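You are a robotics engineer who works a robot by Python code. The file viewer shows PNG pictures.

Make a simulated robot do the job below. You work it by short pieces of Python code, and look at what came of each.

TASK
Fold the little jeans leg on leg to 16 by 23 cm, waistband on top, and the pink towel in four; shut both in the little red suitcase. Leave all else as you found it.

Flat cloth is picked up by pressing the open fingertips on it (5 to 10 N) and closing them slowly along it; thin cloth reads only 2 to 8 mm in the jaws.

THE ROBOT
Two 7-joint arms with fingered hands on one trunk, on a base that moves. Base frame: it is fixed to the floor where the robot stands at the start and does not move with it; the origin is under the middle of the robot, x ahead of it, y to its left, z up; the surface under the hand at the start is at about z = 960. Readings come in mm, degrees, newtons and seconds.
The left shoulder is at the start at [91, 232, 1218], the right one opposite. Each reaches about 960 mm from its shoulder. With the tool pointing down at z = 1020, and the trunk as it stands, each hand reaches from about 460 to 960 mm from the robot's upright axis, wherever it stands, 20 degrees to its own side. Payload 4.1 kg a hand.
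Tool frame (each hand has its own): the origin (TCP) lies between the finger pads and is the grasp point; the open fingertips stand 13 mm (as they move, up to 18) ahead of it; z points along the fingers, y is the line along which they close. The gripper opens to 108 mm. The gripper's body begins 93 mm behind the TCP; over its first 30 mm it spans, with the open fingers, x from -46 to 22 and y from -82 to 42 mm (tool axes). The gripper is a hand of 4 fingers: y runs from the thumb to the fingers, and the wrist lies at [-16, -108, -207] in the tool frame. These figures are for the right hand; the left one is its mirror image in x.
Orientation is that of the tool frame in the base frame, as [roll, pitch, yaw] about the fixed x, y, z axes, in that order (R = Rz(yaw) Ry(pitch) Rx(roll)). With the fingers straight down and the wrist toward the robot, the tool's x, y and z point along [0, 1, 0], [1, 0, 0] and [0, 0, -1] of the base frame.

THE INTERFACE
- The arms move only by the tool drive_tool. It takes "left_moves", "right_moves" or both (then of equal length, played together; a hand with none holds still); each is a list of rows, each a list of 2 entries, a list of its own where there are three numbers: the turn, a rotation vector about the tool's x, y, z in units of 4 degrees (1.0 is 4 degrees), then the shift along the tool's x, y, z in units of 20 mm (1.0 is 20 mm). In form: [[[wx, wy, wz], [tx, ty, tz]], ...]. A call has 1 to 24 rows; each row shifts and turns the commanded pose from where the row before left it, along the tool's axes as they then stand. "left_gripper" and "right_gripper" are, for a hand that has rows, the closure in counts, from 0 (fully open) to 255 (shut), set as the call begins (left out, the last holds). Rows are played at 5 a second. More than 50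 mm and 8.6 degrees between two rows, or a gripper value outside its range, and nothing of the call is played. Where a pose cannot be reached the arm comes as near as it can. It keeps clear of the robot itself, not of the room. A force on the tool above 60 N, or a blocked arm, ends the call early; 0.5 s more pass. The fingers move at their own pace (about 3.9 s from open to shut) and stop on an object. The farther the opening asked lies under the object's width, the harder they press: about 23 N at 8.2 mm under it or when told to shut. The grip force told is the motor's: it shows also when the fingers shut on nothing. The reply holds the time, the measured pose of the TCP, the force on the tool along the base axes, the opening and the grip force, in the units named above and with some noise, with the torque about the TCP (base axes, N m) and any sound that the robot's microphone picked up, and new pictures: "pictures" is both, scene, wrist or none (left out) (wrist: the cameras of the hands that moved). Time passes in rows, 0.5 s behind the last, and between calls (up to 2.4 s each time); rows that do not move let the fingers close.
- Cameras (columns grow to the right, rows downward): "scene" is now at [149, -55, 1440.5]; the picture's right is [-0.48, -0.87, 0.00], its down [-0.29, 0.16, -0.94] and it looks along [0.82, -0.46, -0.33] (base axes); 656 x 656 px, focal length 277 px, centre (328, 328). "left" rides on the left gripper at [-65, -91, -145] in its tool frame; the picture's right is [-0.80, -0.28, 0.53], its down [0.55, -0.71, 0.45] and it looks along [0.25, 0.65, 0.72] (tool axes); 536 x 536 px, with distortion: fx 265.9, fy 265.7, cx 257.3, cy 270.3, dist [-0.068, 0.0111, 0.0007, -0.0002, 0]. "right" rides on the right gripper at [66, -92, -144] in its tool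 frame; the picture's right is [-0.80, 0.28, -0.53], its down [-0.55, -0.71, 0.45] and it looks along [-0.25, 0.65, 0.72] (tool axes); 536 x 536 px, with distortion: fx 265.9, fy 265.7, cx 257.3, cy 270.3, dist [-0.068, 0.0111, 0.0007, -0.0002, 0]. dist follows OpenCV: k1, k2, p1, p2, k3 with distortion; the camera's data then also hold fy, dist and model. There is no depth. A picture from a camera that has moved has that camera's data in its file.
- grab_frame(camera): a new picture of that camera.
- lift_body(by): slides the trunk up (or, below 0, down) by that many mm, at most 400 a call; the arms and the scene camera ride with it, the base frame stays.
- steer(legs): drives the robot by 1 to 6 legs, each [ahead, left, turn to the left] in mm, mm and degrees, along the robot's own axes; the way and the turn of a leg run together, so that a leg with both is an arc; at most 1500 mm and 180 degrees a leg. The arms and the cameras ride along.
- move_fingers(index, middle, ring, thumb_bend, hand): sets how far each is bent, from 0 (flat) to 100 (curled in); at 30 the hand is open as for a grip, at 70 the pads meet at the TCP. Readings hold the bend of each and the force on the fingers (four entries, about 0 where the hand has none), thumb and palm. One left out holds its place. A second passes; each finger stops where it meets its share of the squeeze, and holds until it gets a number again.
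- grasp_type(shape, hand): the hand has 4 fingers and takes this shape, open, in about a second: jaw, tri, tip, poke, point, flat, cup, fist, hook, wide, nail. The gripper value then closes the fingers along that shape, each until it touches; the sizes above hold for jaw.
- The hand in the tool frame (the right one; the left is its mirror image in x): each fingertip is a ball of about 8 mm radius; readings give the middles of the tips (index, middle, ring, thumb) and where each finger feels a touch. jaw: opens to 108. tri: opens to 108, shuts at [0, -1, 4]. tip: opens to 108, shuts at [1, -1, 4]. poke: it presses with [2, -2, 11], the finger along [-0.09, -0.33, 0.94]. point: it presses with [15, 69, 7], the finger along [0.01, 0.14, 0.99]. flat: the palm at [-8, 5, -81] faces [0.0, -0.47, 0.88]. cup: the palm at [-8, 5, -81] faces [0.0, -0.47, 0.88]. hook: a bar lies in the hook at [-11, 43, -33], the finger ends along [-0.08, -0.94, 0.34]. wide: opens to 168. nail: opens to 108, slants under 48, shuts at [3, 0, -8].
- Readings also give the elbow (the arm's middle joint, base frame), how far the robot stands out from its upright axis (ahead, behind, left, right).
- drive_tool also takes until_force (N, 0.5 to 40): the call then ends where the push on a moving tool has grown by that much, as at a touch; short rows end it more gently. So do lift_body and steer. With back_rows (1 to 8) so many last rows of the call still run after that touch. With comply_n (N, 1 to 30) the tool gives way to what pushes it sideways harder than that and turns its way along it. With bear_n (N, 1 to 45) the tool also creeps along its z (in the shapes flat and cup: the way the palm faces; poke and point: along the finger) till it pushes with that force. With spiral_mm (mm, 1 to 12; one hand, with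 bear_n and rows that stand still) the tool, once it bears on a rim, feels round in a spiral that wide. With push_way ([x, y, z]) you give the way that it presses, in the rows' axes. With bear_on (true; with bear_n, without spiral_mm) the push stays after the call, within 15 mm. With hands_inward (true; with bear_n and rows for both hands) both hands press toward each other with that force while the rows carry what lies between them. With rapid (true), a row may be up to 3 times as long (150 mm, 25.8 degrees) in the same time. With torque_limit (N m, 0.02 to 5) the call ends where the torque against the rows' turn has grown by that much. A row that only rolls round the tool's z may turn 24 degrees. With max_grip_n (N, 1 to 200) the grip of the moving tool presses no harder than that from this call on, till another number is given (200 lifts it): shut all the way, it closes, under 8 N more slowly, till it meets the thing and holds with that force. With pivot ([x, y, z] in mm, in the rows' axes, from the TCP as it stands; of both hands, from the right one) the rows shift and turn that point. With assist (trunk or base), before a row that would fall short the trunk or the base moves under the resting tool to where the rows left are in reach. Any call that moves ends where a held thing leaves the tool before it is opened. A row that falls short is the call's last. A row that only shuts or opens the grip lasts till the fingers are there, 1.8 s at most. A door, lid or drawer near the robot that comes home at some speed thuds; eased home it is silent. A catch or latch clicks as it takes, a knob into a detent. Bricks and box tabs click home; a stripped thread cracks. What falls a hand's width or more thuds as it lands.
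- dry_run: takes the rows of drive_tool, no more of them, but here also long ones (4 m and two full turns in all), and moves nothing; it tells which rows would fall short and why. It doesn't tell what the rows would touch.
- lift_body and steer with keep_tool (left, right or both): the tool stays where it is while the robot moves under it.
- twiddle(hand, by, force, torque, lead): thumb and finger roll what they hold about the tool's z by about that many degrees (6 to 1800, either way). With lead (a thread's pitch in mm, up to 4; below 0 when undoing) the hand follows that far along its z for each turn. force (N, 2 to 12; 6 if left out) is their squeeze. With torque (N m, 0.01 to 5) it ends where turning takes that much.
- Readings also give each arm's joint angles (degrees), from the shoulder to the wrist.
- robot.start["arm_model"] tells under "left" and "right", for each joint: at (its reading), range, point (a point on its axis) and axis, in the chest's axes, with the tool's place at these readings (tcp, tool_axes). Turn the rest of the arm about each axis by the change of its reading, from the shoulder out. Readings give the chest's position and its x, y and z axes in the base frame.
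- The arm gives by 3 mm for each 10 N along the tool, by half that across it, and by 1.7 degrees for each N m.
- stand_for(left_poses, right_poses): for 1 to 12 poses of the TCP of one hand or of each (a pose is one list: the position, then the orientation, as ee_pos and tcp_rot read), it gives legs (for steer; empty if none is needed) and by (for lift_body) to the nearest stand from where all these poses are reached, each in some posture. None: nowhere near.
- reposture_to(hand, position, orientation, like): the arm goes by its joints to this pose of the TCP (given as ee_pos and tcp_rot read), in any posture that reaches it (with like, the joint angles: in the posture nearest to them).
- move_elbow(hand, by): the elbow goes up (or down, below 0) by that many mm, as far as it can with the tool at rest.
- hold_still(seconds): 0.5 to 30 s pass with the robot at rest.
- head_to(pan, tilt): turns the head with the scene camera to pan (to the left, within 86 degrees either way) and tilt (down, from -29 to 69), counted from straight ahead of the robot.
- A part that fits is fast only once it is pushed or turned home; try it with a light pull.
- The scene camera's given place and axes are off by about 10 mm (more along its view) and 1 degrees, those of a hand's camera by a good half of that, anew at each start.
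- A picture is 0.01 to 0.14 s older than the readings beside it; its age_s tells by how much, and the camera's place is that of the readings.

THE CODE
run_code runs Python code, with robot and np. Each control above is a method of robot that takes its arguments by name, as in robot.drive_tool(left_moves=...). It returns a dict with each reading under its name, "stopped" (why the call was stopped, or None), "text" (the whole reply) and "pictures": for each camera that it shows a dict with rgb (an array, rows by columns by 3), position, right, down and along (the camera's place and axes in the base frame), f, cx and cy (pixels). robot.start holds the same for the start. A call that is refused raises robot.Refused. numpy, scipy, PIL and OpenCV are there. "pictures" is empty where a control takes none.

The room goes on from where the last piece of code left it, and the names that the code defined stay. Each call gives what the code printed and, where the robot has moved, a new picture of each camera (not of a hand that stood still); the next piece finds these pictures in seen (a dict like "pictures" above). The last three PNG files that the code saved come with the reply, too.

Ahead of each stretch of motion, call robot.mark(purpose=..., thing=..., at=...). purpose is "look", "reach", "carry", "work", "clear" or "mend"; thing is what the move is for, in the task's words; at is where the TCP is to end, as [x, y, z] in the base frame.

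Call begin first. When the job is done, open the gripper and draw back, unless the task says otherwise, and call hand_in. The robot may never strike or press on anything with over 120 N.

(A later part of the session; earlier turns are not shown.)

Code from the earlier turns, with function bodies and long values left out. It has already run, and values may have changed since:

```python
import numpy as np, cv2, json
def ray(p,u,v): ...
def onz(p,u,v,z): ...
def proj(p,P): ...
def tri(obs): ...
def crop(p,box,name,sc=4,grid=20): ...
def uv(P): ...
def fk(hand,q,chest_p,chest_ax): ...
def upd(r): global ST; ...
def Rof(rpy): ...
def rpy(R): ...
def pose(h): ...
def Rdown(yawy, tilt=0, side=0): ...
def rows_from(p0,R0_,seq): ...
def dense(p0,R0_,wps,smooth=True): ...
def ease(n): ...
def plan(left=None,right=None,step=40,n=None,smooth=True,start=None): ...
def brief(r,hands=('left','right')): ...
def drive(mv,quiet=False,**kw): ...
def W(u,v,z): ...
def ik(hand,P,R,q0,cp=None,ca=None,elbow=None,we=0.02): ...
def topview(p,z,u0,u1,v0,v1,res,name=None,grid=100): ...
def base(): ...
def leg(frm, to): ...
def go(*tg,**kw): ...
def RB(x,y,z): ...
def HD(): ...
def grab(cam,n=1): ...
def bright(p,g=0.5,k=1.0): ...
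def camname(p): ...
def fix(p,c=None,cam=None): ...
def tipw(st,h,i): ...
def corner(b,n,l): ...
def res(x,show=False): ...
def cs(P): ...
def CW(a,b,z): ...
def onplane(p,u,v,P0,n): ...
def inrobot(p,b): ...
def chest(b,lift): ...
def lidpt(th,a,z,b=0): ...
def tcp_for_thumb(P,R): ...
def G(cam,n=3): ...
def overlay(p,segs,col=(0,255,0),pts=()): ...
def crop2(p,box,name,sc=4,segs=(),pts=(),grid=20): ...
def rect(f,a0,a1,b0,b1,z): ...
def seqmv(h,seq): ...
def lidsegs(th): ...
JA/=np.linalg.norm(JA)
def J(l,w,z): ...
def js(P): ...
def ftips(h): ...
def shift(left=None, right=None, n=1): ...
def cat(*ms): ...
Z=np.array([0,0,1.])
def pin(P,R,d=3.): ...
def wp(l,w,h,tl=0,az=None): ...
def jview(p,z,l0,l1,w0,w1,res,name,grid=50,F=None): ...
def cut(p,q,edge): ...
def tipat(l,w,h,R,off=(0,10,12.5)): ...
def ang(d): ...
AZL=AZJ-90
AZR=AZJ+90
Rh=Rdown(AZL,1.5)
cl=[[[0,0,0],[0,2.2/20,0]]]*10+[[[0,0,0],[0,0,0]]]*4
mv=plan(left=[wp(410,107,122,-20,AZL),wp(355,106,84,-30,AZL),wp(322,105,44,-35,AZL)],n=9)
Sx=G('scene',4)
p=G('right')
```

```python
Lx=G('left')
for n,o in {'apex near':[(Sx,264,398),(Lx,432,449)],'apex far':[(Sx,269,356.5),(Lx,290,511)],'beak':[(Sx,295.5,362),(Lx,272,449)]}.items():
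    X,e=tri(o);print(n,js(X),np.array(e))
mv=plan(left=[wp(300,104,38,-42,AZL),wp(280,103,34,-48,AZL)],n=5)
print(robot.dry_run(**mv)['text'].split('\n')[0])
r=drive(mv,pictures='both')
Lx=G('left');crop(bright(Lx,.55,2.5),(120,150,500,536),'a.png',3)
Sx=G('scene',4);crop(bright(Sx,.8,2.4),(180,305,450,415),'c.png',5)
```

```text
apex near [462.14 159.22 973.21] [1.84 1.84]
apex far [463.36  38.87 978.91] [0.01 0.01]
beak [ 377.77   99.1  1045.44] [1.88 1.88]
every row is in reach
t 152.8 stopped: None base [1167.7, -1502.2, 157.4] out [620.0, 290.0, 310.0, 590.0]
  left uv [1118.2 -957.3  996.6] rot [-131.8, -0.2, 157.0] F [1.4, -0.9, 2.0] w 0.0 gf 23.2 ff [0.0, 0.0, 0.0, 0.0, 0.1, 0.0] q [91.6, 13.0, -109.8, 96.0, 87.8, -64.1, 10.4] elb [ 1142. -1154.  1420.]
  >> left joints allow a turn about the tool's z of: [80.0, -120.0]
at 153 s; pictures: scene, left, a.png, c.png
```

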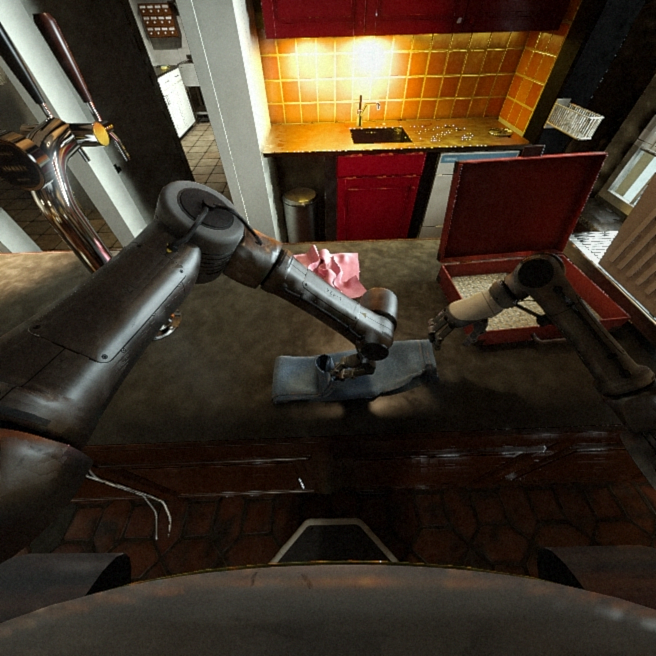

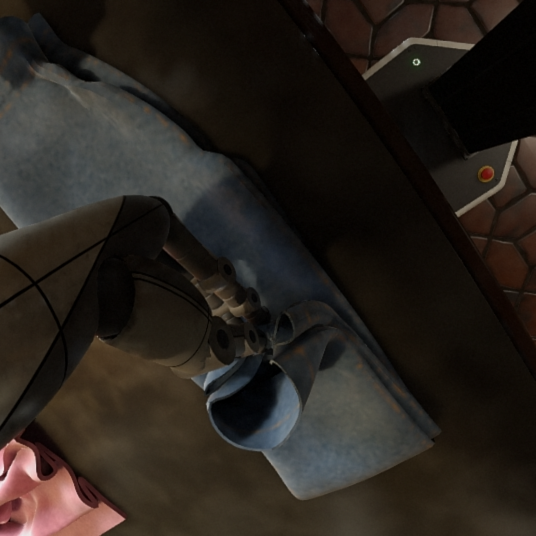

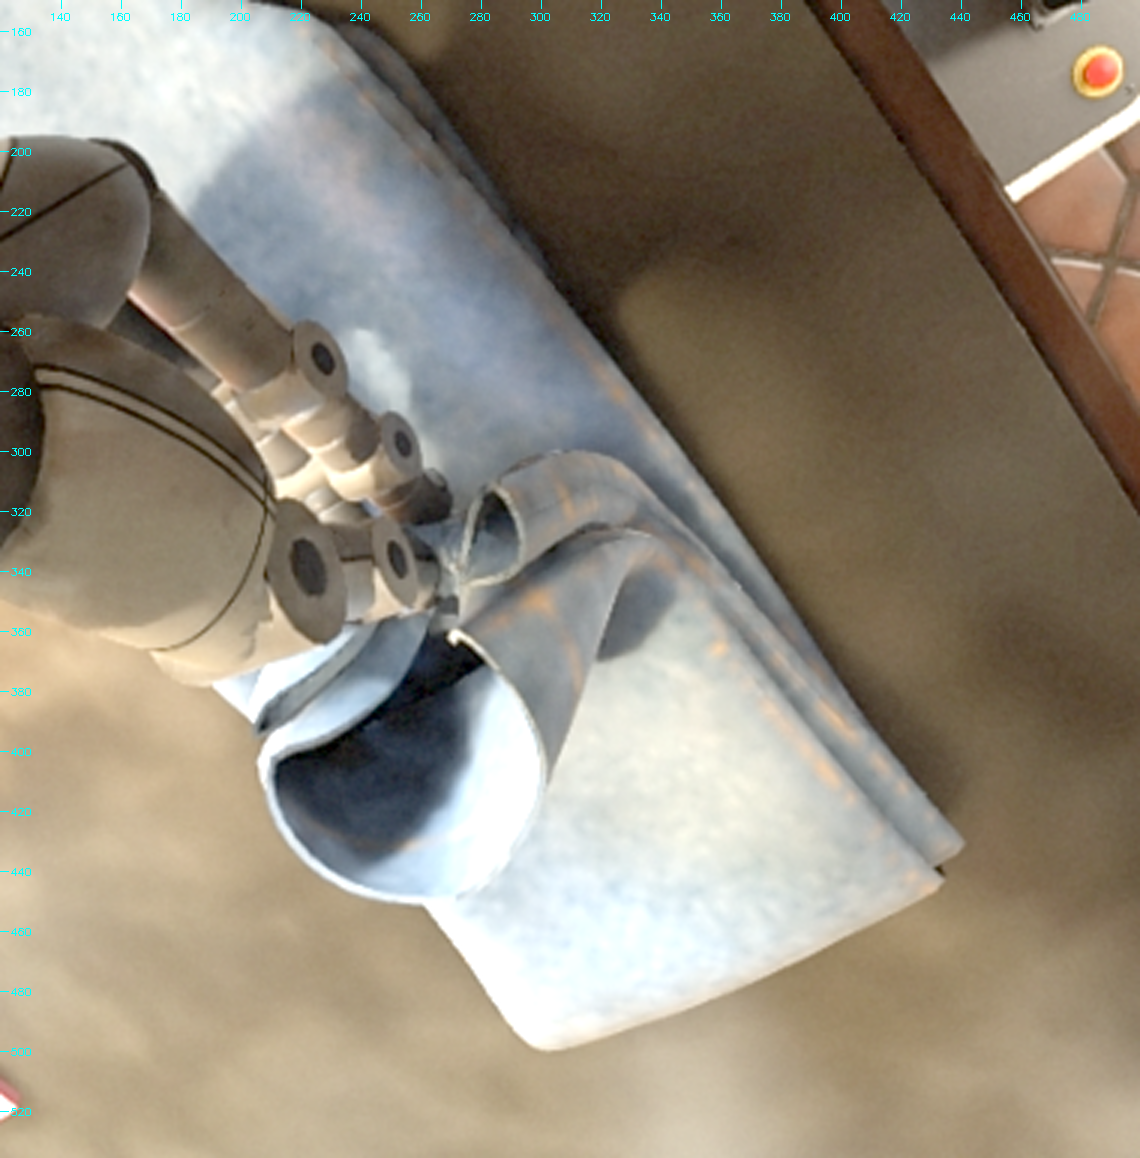

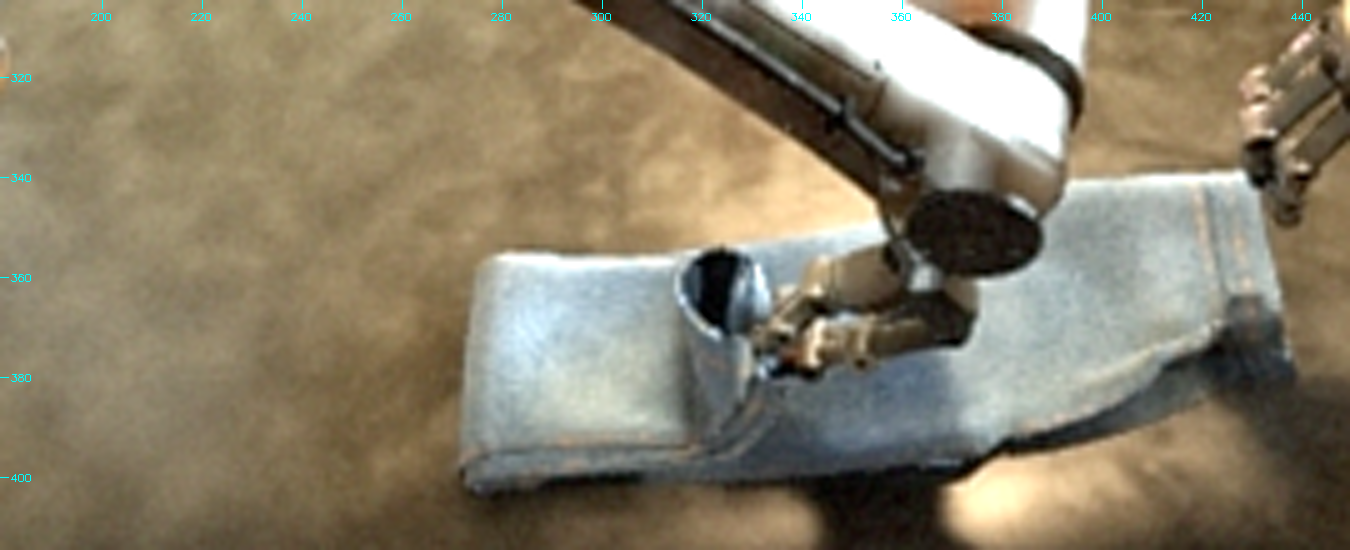

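```python
X,e=tri([(Sx,272,398),(Lx,433,443)]);print(js(X),e)
robot.mark(purpose="mend",thing="the fold of the little jeans' legs",at=list(J(308,104,1000)))
mv=plan(left=[wp(298,104,46,-48,AZL),wp(316,104,46,-48,AZL),wp(312,104,36,-48,AZL)],n=5)
r=drive(mv,pictures='both')
Lx=G('left');crop(bright(Lx,.55,2.5),(120,150,500,536),'a.png',3)
Sx=G('scene',4);jview(bright(Sx,.7,2),975,-40,520,-60,220,.5,'c.png');
```

```text
[440.81 159.74 977.14] [np.float64(3.128322646091474), np.float64(3.128322646091737)]
t 155.2 stopped: None base [1167.7, -1502.2, 157.4] out [620.0, 290.0, 300.0, 590.0]
  left uv [1116.8 -991.3  997.5] rot [-132.1, 0.3, 156.9] F [2.3, 1.1, 1.6] w 0.0 gf 22.9 ff [0.0, 0.0, 0.0, 0.1, 0.0, 0.1] q [92.0, 17.6, -111.5, 100.8, 86.5, -62.3, 10.6] elb [ 1138. -1183.  1428.]
  >> left joints allow a turn about the tool's z of: [90.0, -130.0]
at 155 s; pictures: scene, left, a.png, c.png
```

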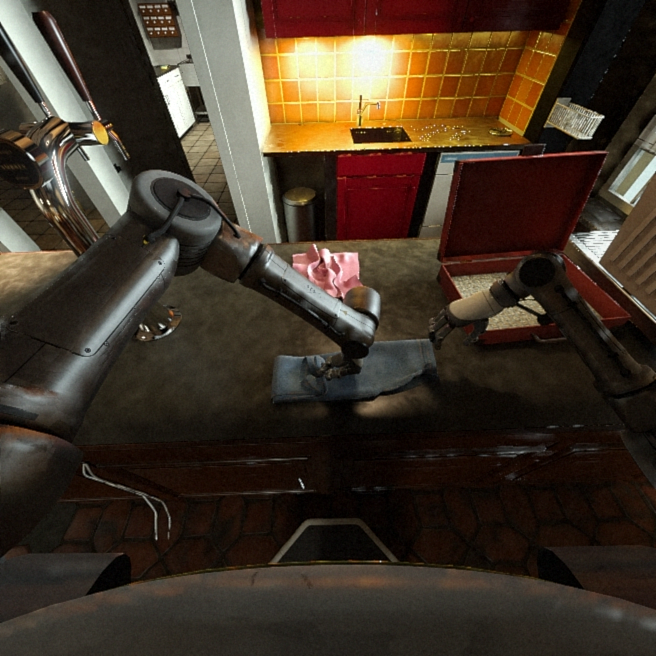

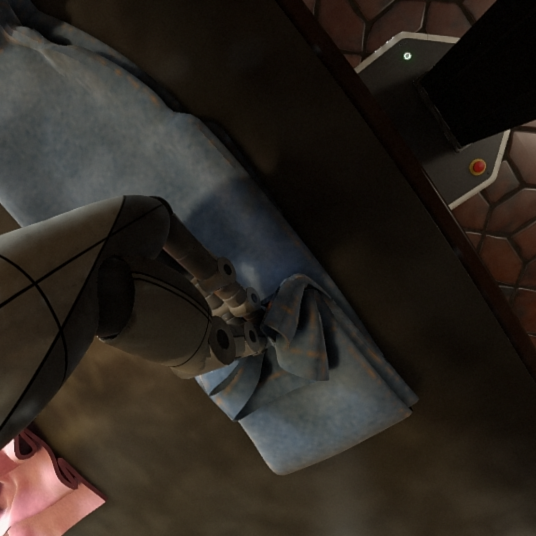

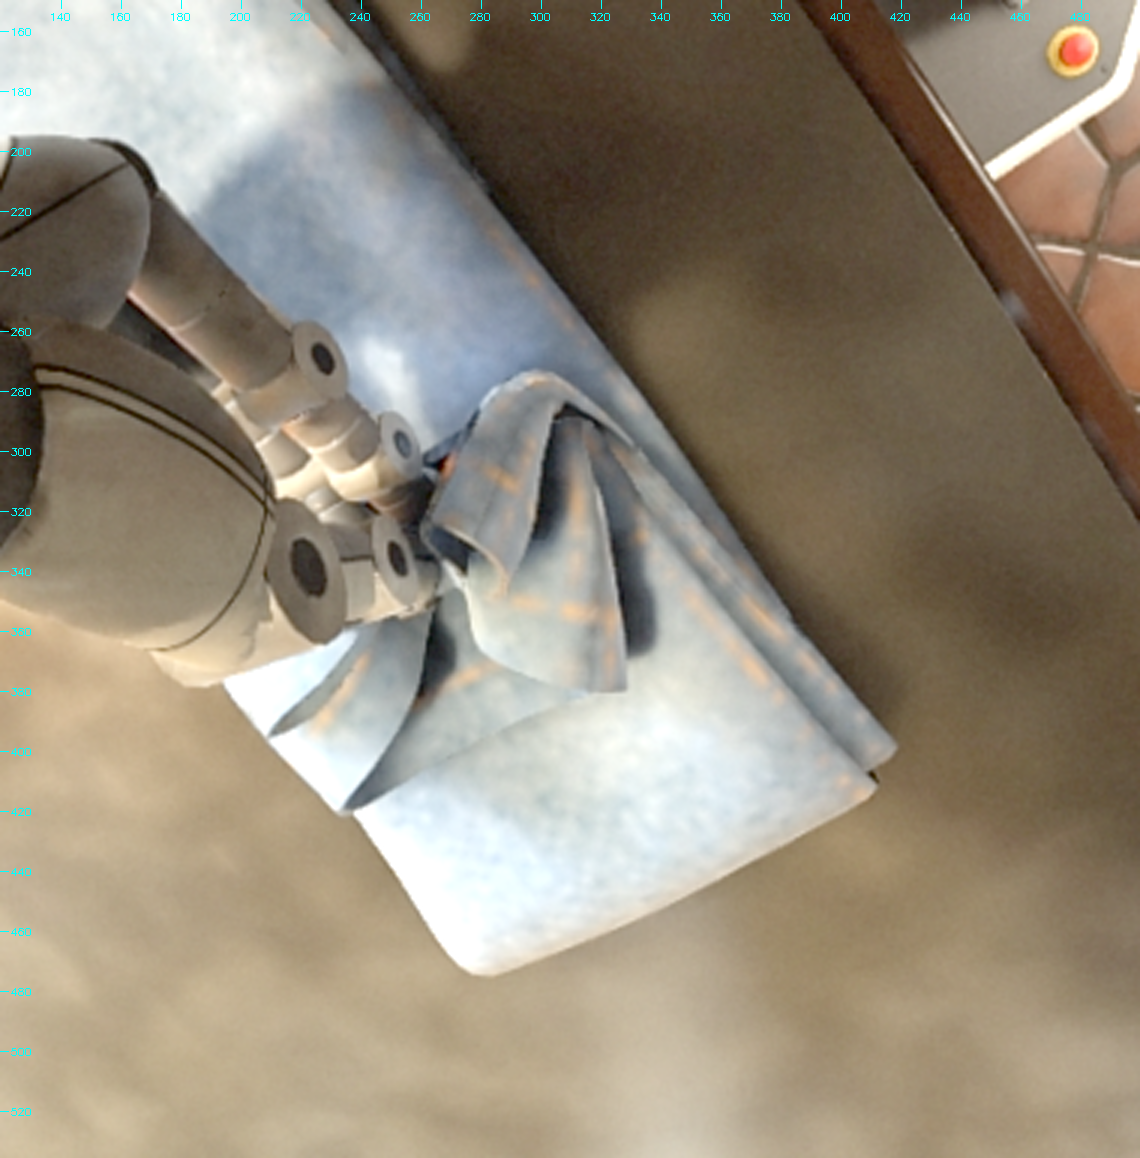

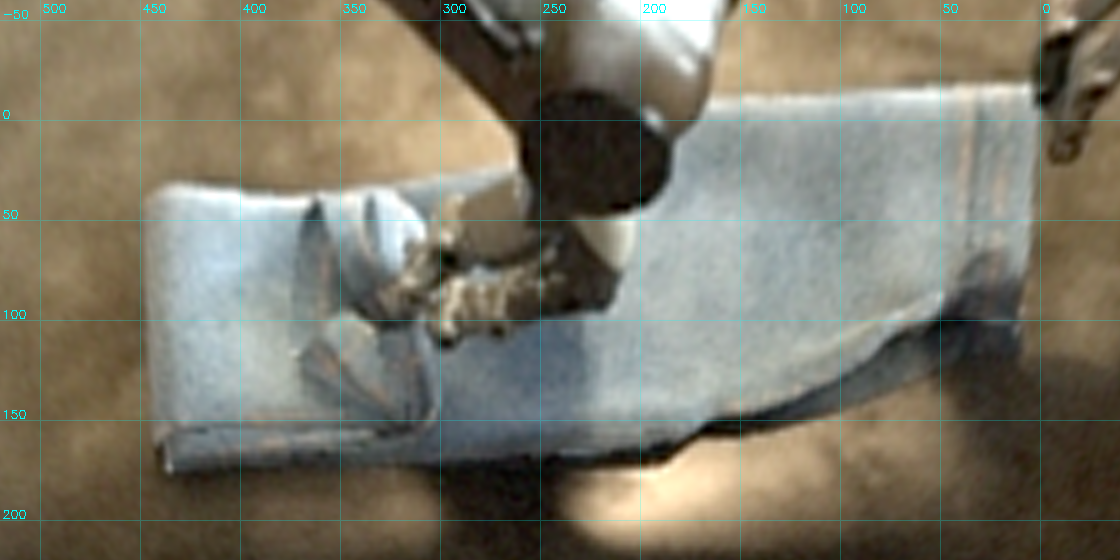

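```python
r=drive(plan(left=[wp(298,104,38,-48,AZL),wp(284,103,35,-48,AZL)],n=3),quiet=True)
robot.mark(purpose="clear",thing="the hems of the little jeans",at=list(J(250,103,1040)))
r=drive(cat(shift(Z*8,None,4),shift(-JA*40+Z*12,None,3),shift(-JA*15+Z*45,None,3)),left_gripper=190,pictures='both')
Lx=G('left');crop(bright(Lx,.55,2.5),(120,150,500,536),'a.png',3)
Sx=G('scene',4);jview(bright(Sx,.7,2),975,-40,520,-60,220,.5,'c.png');
```

```text
t 159.1 stopped: None base [1167.7, -1502.2, 157.4] out [620.0, 290.0, 310.0, 590.0]
  left uv [1119.5 -906.8 1062.4] rot [-132.1, -0.2, 157.4] F [2.1, -0.4, 2.1] w 27.3 gf 0.1 ff [0.0, 0.0, 0.0, 0.0, 0.0, 0.1] q [97.6, 10.5, -103.0, 93.7, 95.4, -69.4, 9.1] elb [ 1149. -1125.  1455.]
  >> left joints allow a turn about the tool's z of: [70.0, -70.0]
at 159 s; pictures: scene, left, a.png, c.png
```

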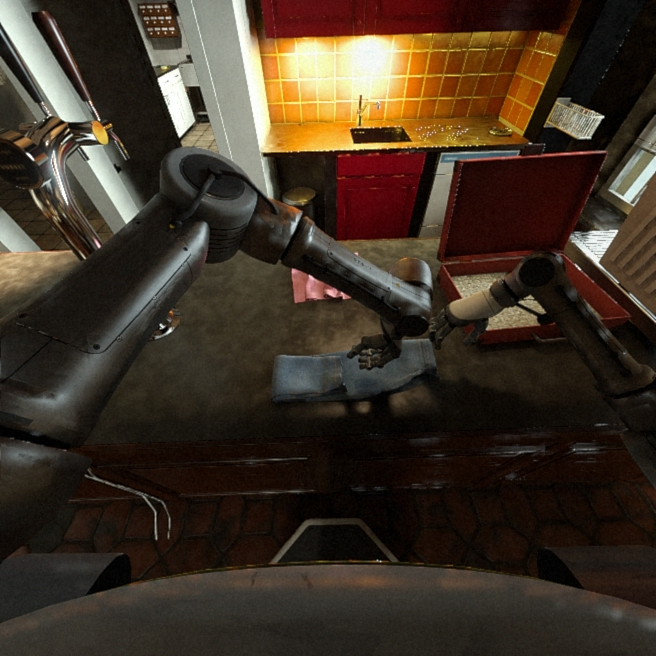

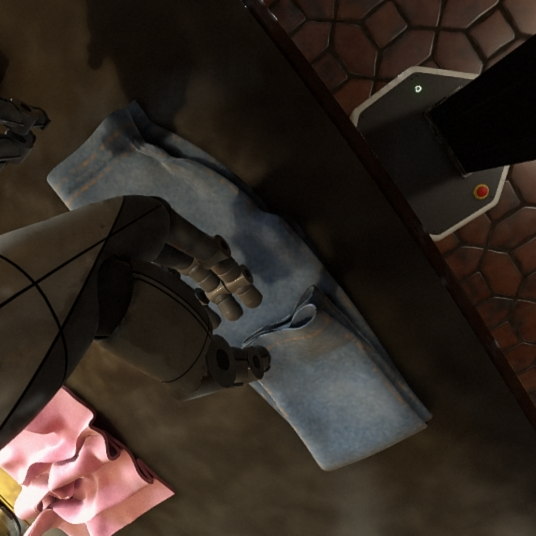

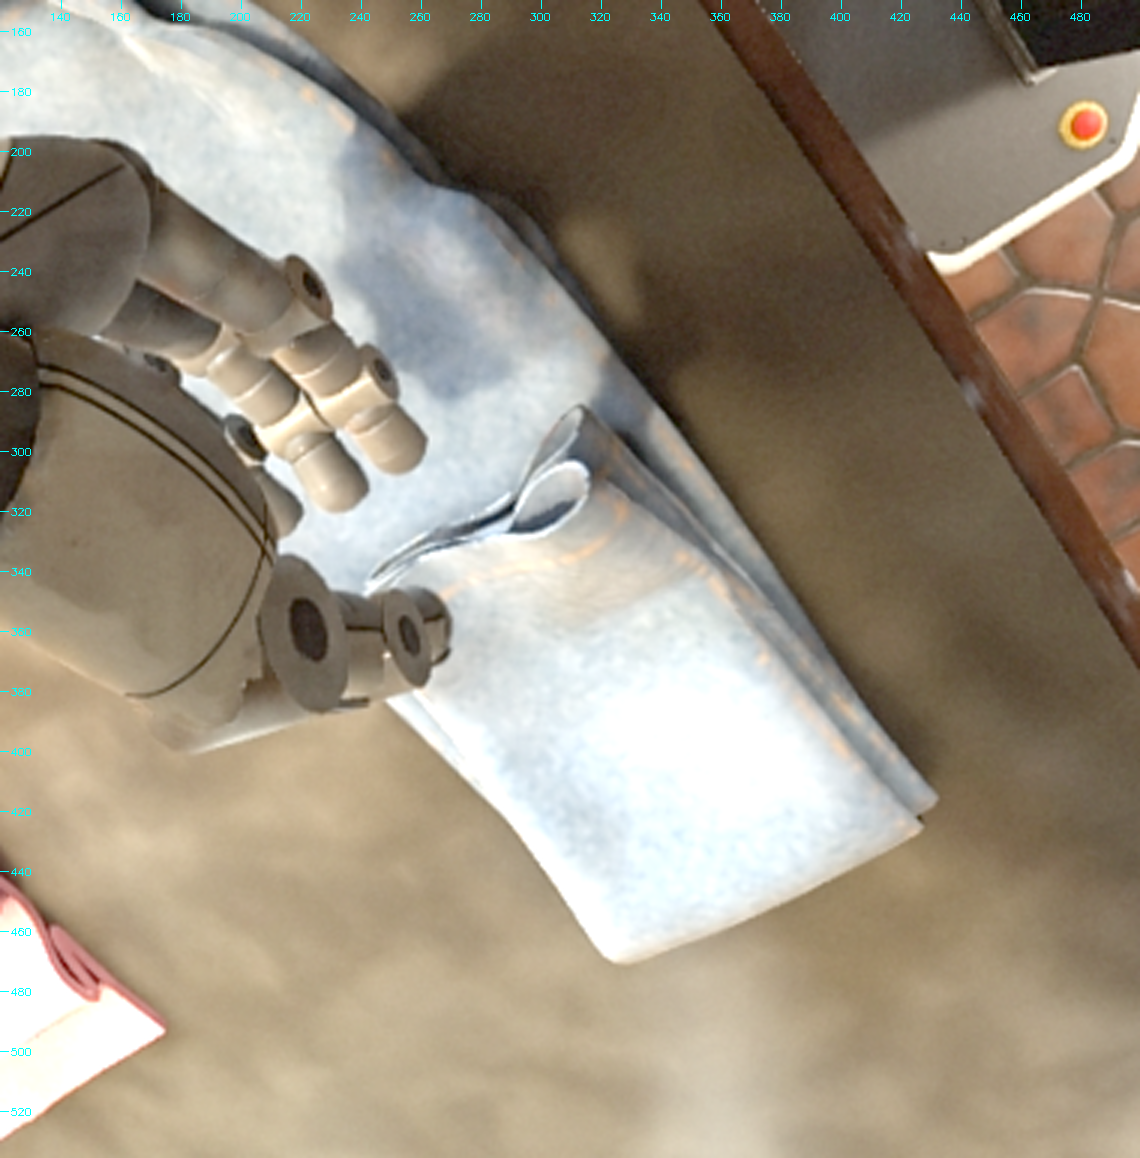

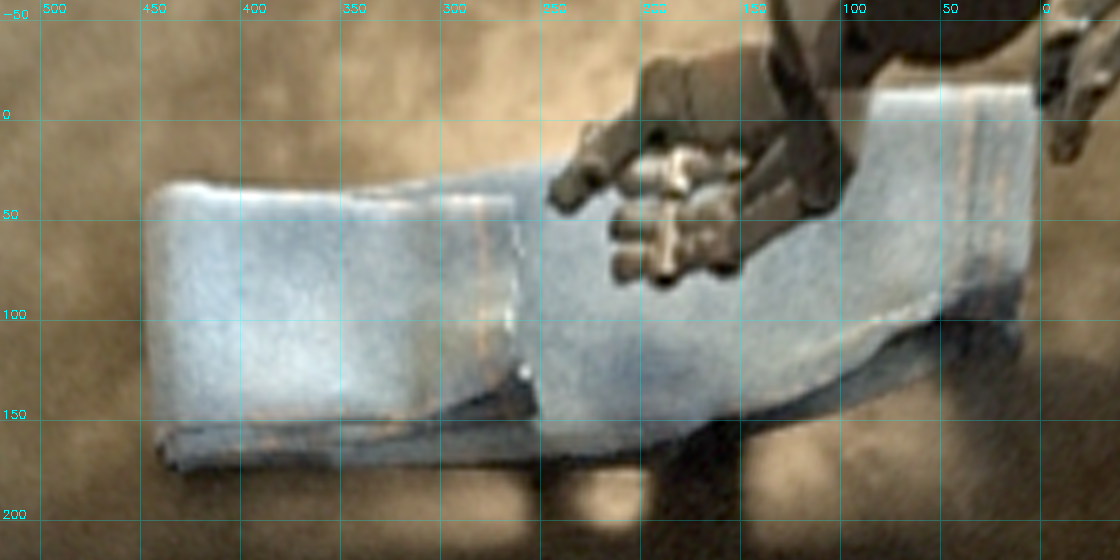

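```python
Rw=Rdown(AZR,4)
robot.mark(purpose="reach",thing="the waistband of the little jeans",at=list(J(14,50,976)))
mv=plan(left=[(J(450,105,1085),Rdown(AZL,-15)),(J(660,105,1060),Rdown(AZL,15))],right=[(J(5,50,1030),Rdown(AZR,3)),(J(12,48,1005),Rw),(J(13,48,982),Rw)],step=40)
print(len(mv['left_moves']),robot.dry_run(**mv)['text'].split('\n')[0])
r=drive(mv,left_gripper=90,right_gripper=120)
r=drive(shift(None,Z*0,6),bear_n=8,pictures='wrist');print(r.get('right_touch'))
p=G('right');crop(bright(p,.55,2.5),(130,200,380,440),'b.png',4);print([js(t).round() for t in ftips('right')])
```

```text
13 every row is in reach
t 162.7 stopped: None base [1167.7, -1502.3, 157.4] out [620.0, 290.0, 660.0, 560.0]
  left uv [ 1102.5 -1340.3  1059.6] rot [165.1, -0.3, 157.1] F [-0.4, -1.9, 0.2] w 69.9 gf 0.1 ff [0.1, 0.0, 0.0, 0.0, 0.0, 0.0] q [56.5, 83.0, -78.8, 97.4, 150.3, -53.9, -97.6] elb [ 1353. -1571.  1430.]
  right uv [1073.4 -692.6  982.4] rot [176.2, 0.2, -23.0] F [0.3, -0.3, 1.1] w 58.3 gf 0.1 ff [0.0, 0.0, 0.0, 0.1, 0.0, 0.0] q [20.9, 41.6, -16.0, 99.1, 83.3, -85.5, -61.3] elb [1405. -509. 1156.]
  >> left joints allow a turn about the tool's z of: [130.0, -80.0]
  >> right joints allow a turn about the tool's z of: [190.0, -150.0]
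t 164.4 stopped: None base [1167.7, -1502.2, 157.4] out [620.0, 290.0, 660.0, 560.0]
  right uv [1073.2 -693.5  974.6] rot [176.2, 0.3, -23.1] F [1.1, 0.5, 6.7] w 57.2 gf 0.0 ff [0.0, 0.1, 0.0, 0.1, 3.0, 0.0] q [20.8, 41.1, -16.4, 98.1, 82.7, -84.9, -62.1] elb [1405. -511. 1154.]
  >> right joints allow a turn about the tool's z of: [190.0, -150.0]
[None, None, None, [-0.1, -40.6, 12.7]]
[array([ 52.,  57., 973.]), array([ 51.,  37., 973.]), array([ 53.,  20., 977.]), array([-21.,  44., 969.])]
at 164 s; pictures: scene, right, left, b.png
```

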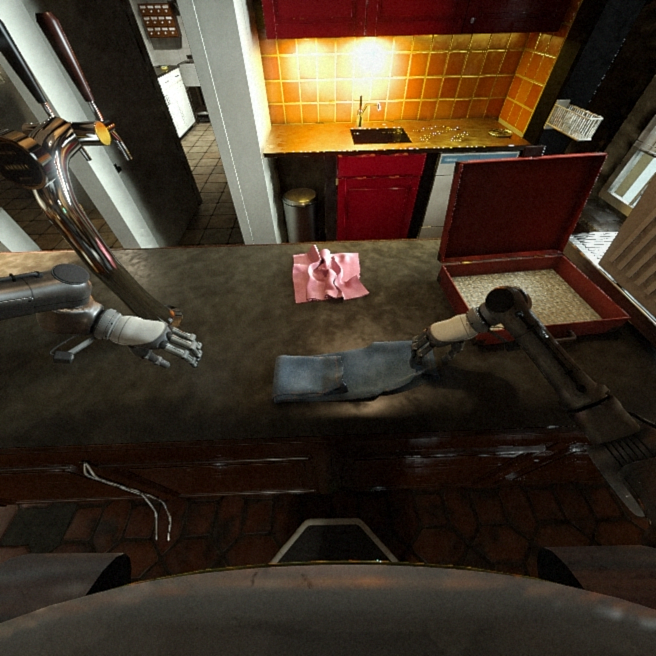

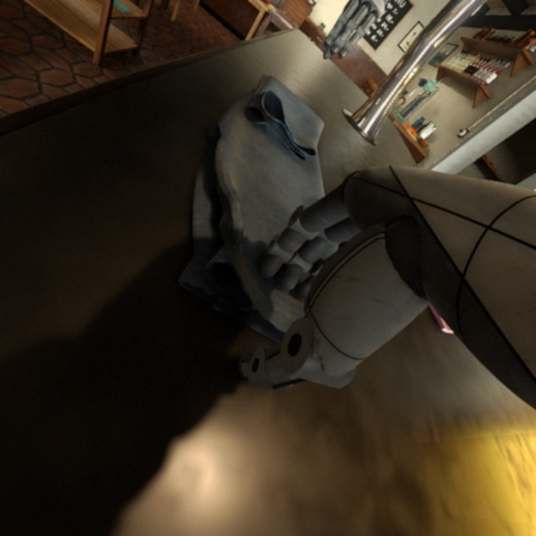

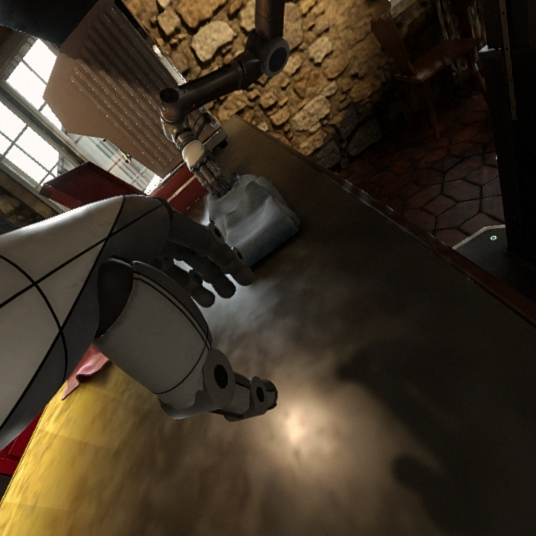

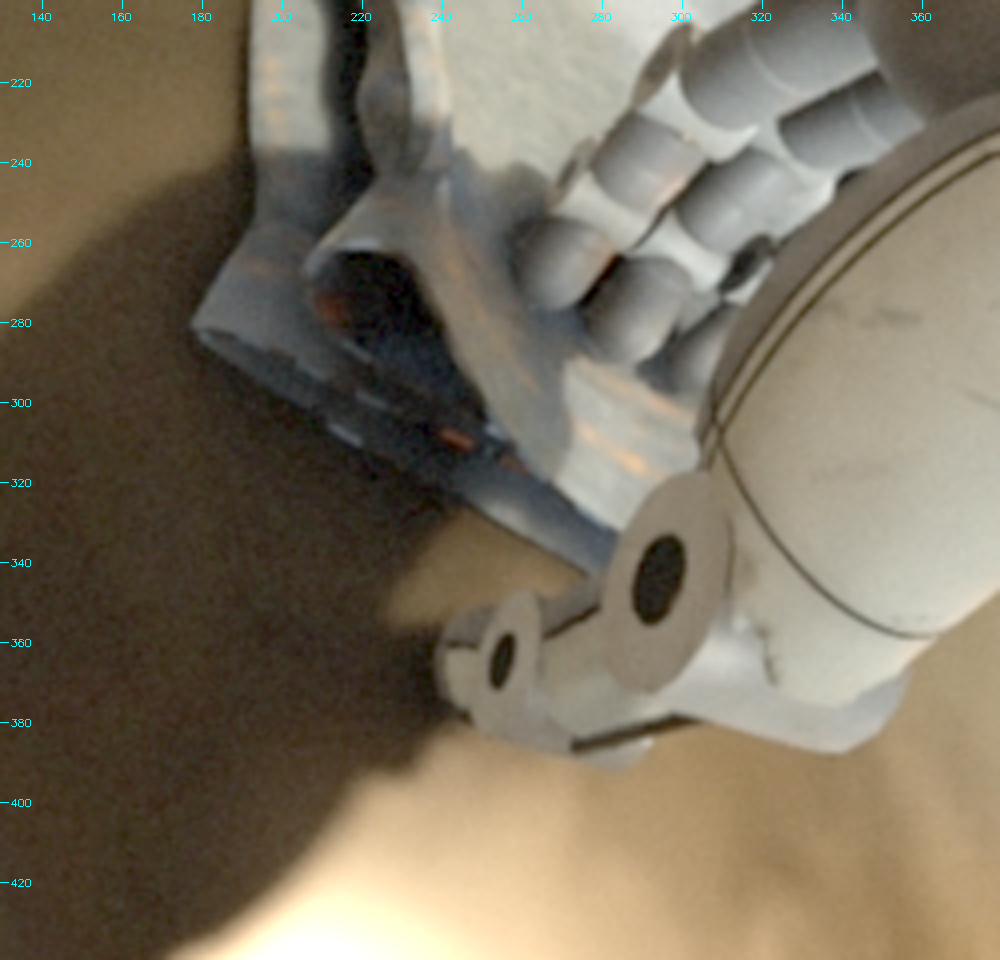

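```python
robot.mark(purpose="work",thing="fold the waistband of the little jeans on top",at=list(J(400,68,1005)))
cl=[[[-0.35/4,0,0],[0,2.0/20,0]]]*10+[[[0,0,0],[0,0,0]]]*4
r=drive({'right_moves':cl},bear_n=8,right_gripper=255,pictures='wrist')
p=G('right');crop(bright(p,.55,2.5),(130,200,380,440),'a.png',4);print([js(t).round() for t in ftips('right')])
mv=plan(right=[wp(48,50,58,5,AZR),wp(100,54,128,0,AZR),wp(185,58,166,-10,AZR)],n=10)
r=drive(mv,pictures='both')
p=G('right');crop(bright(p,.55,2.5),(60,150,400,536),'b.png',3)
Sx=G('scene',4);crop(bright(Sx,.8,2.4),(240,285,470,415),'c.png',5)
```

```text
t 167.7 stopped: None base [1167.7, -1502.3, 157.4] out [620.0, 290.0, 660.0, 550.0]
  right uv [1071.6 -714.9  976.5] rot [172.6, 0.4, -22.9] F [-0.5, -0.6, 8.2] w 0.8 gf 22.7 ff [0.0, 0.0, 0.0, 0.0, 0.0, 0.1] q [20.7, 39.6, -15.9, 97.9, 84.5, -83.9, -62.6] elb [1403. -519. 1147.]
  >> right joints allow a turn about the tool's z of: [170.0, -150.0]
[array([ 40.,  58., 973.]), array([ 45.,  38., 974.]), array([ 39.,  20., 977.]), array([ 26.,  47., 972.])]
t 170.2 stopped: None base [1167.7, -1502.2, 157.4] out [610.0, 290.0, 660.0, 490.0]
  right uv [1076.9 -862.4 1124.4] rot [-170.2, -0.4, -22.7] F [1.4, 0.2, -1.3] w 0.0 gf 22.5 ff [0.0, 0.0, 0.1, 0.0, 0.0, 0.2] q [40.8, 34.2, -30.4, 117.6, 73.4, -97.5, -22.1] elb [1287. -574. 1196.]
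  >> right joints allow a turn about the tool's z of: [90.0, -180.0]
at 170 s; pictures: scene, right, a.png, b.png, c.png
```

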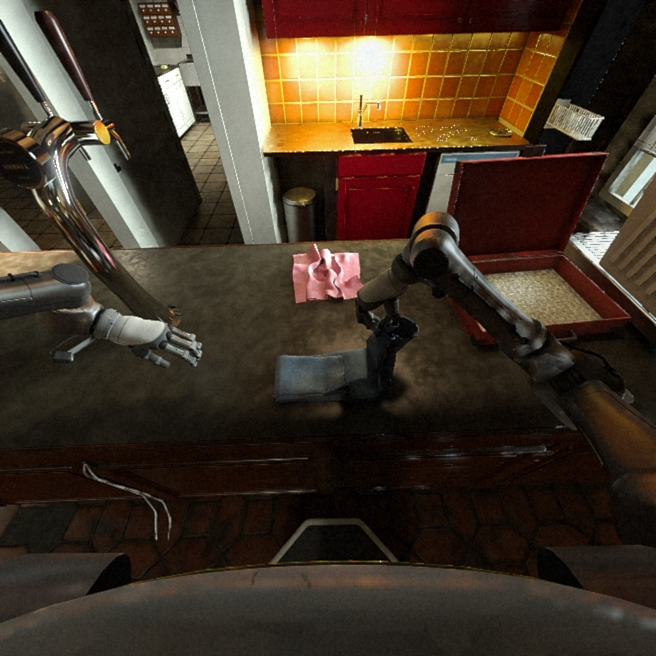

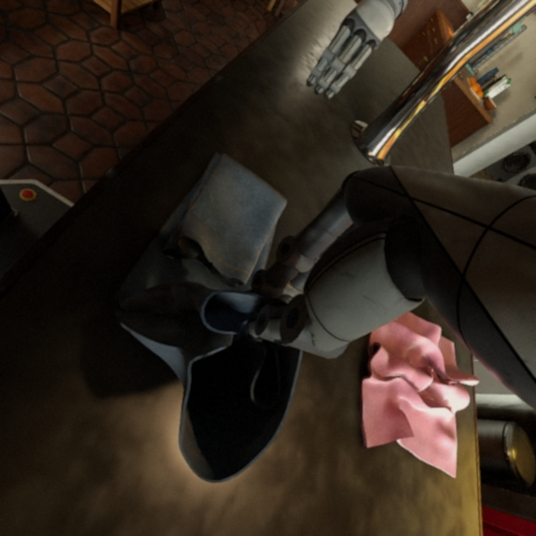

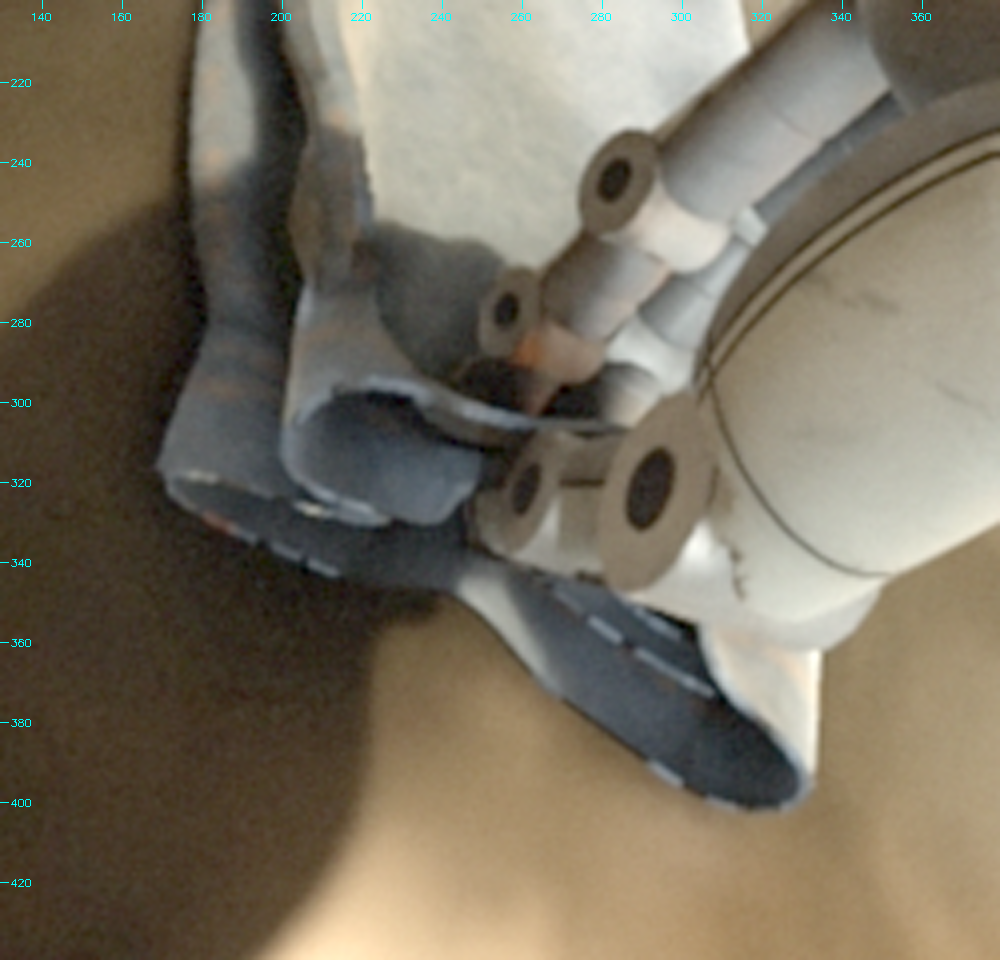

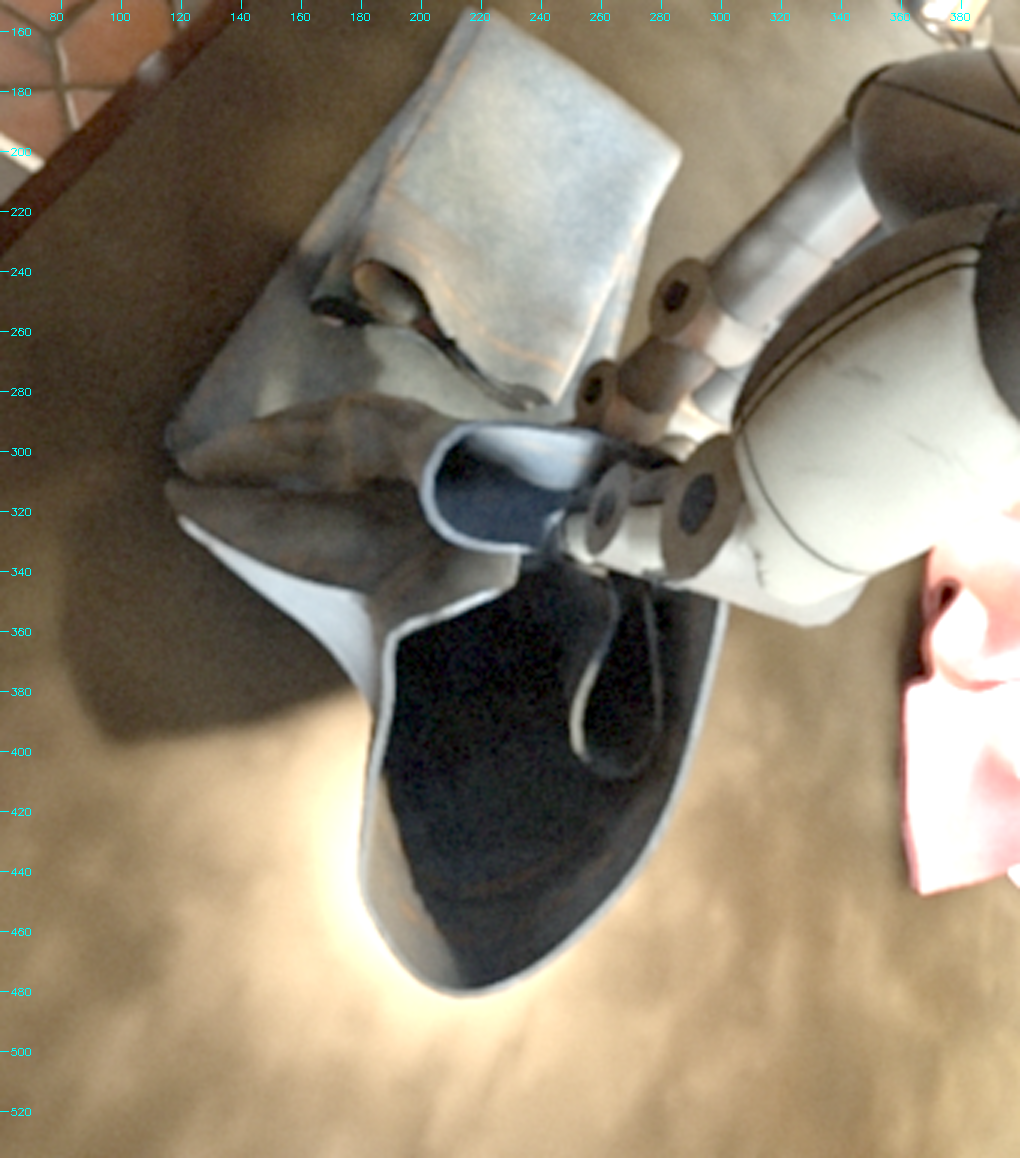

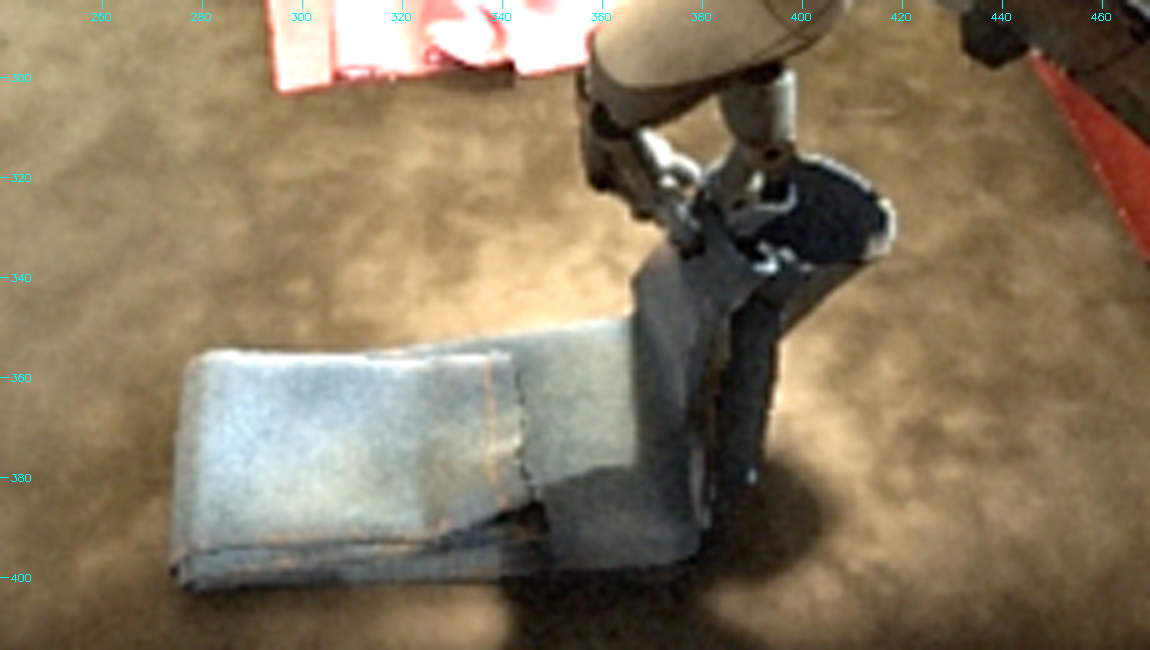

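```python
mv=plan(right=[wp(265,62,158,-22,AZR),wp(325,66,115,-35,AZR),wp(365,68,62,-45,AZR)],n=10)
print(robot.dry_run(**mv)['text'].split('\n')[0])
r=drive(mv,pictures='both')
Rx=G('right');crop(bright(Rx,.55,2.5),(0,150,400,536),'b.png',3)
Sx=G('scene',4);jview(bright(Sx,.7,2),978,120,520,-60,220,.4,'c.png');
Lx=G('left');crop(bright(Lx,.55,2.5),(160,130,340,300),'a.png',5)
```

```text
every row is in reach
t 172.8 stopped: None base [1167.7, -1502.2, 157.4] out [590.0, 290.0, 660.0, 310.0]
  right uv [ 1078.3 -1044.7  1023.9] rot [-134.7, 0.3, -22.8] F [1.0, 1.2, -0.3] w 0.0 gf 22.9 ff [0.0, 0.0, 0.0, 0.0, 0.0, 0.0] q [67.2, 7.6, -74.1, 83.7, 64.6, -96.7, -3.1] elb [1190. -792. 1270.]
  >> right joints allow a turn about the tool's z of: [110.0, -50.0]
at 173 s; pictures: scene, right, b.png, c.png, a.png
```

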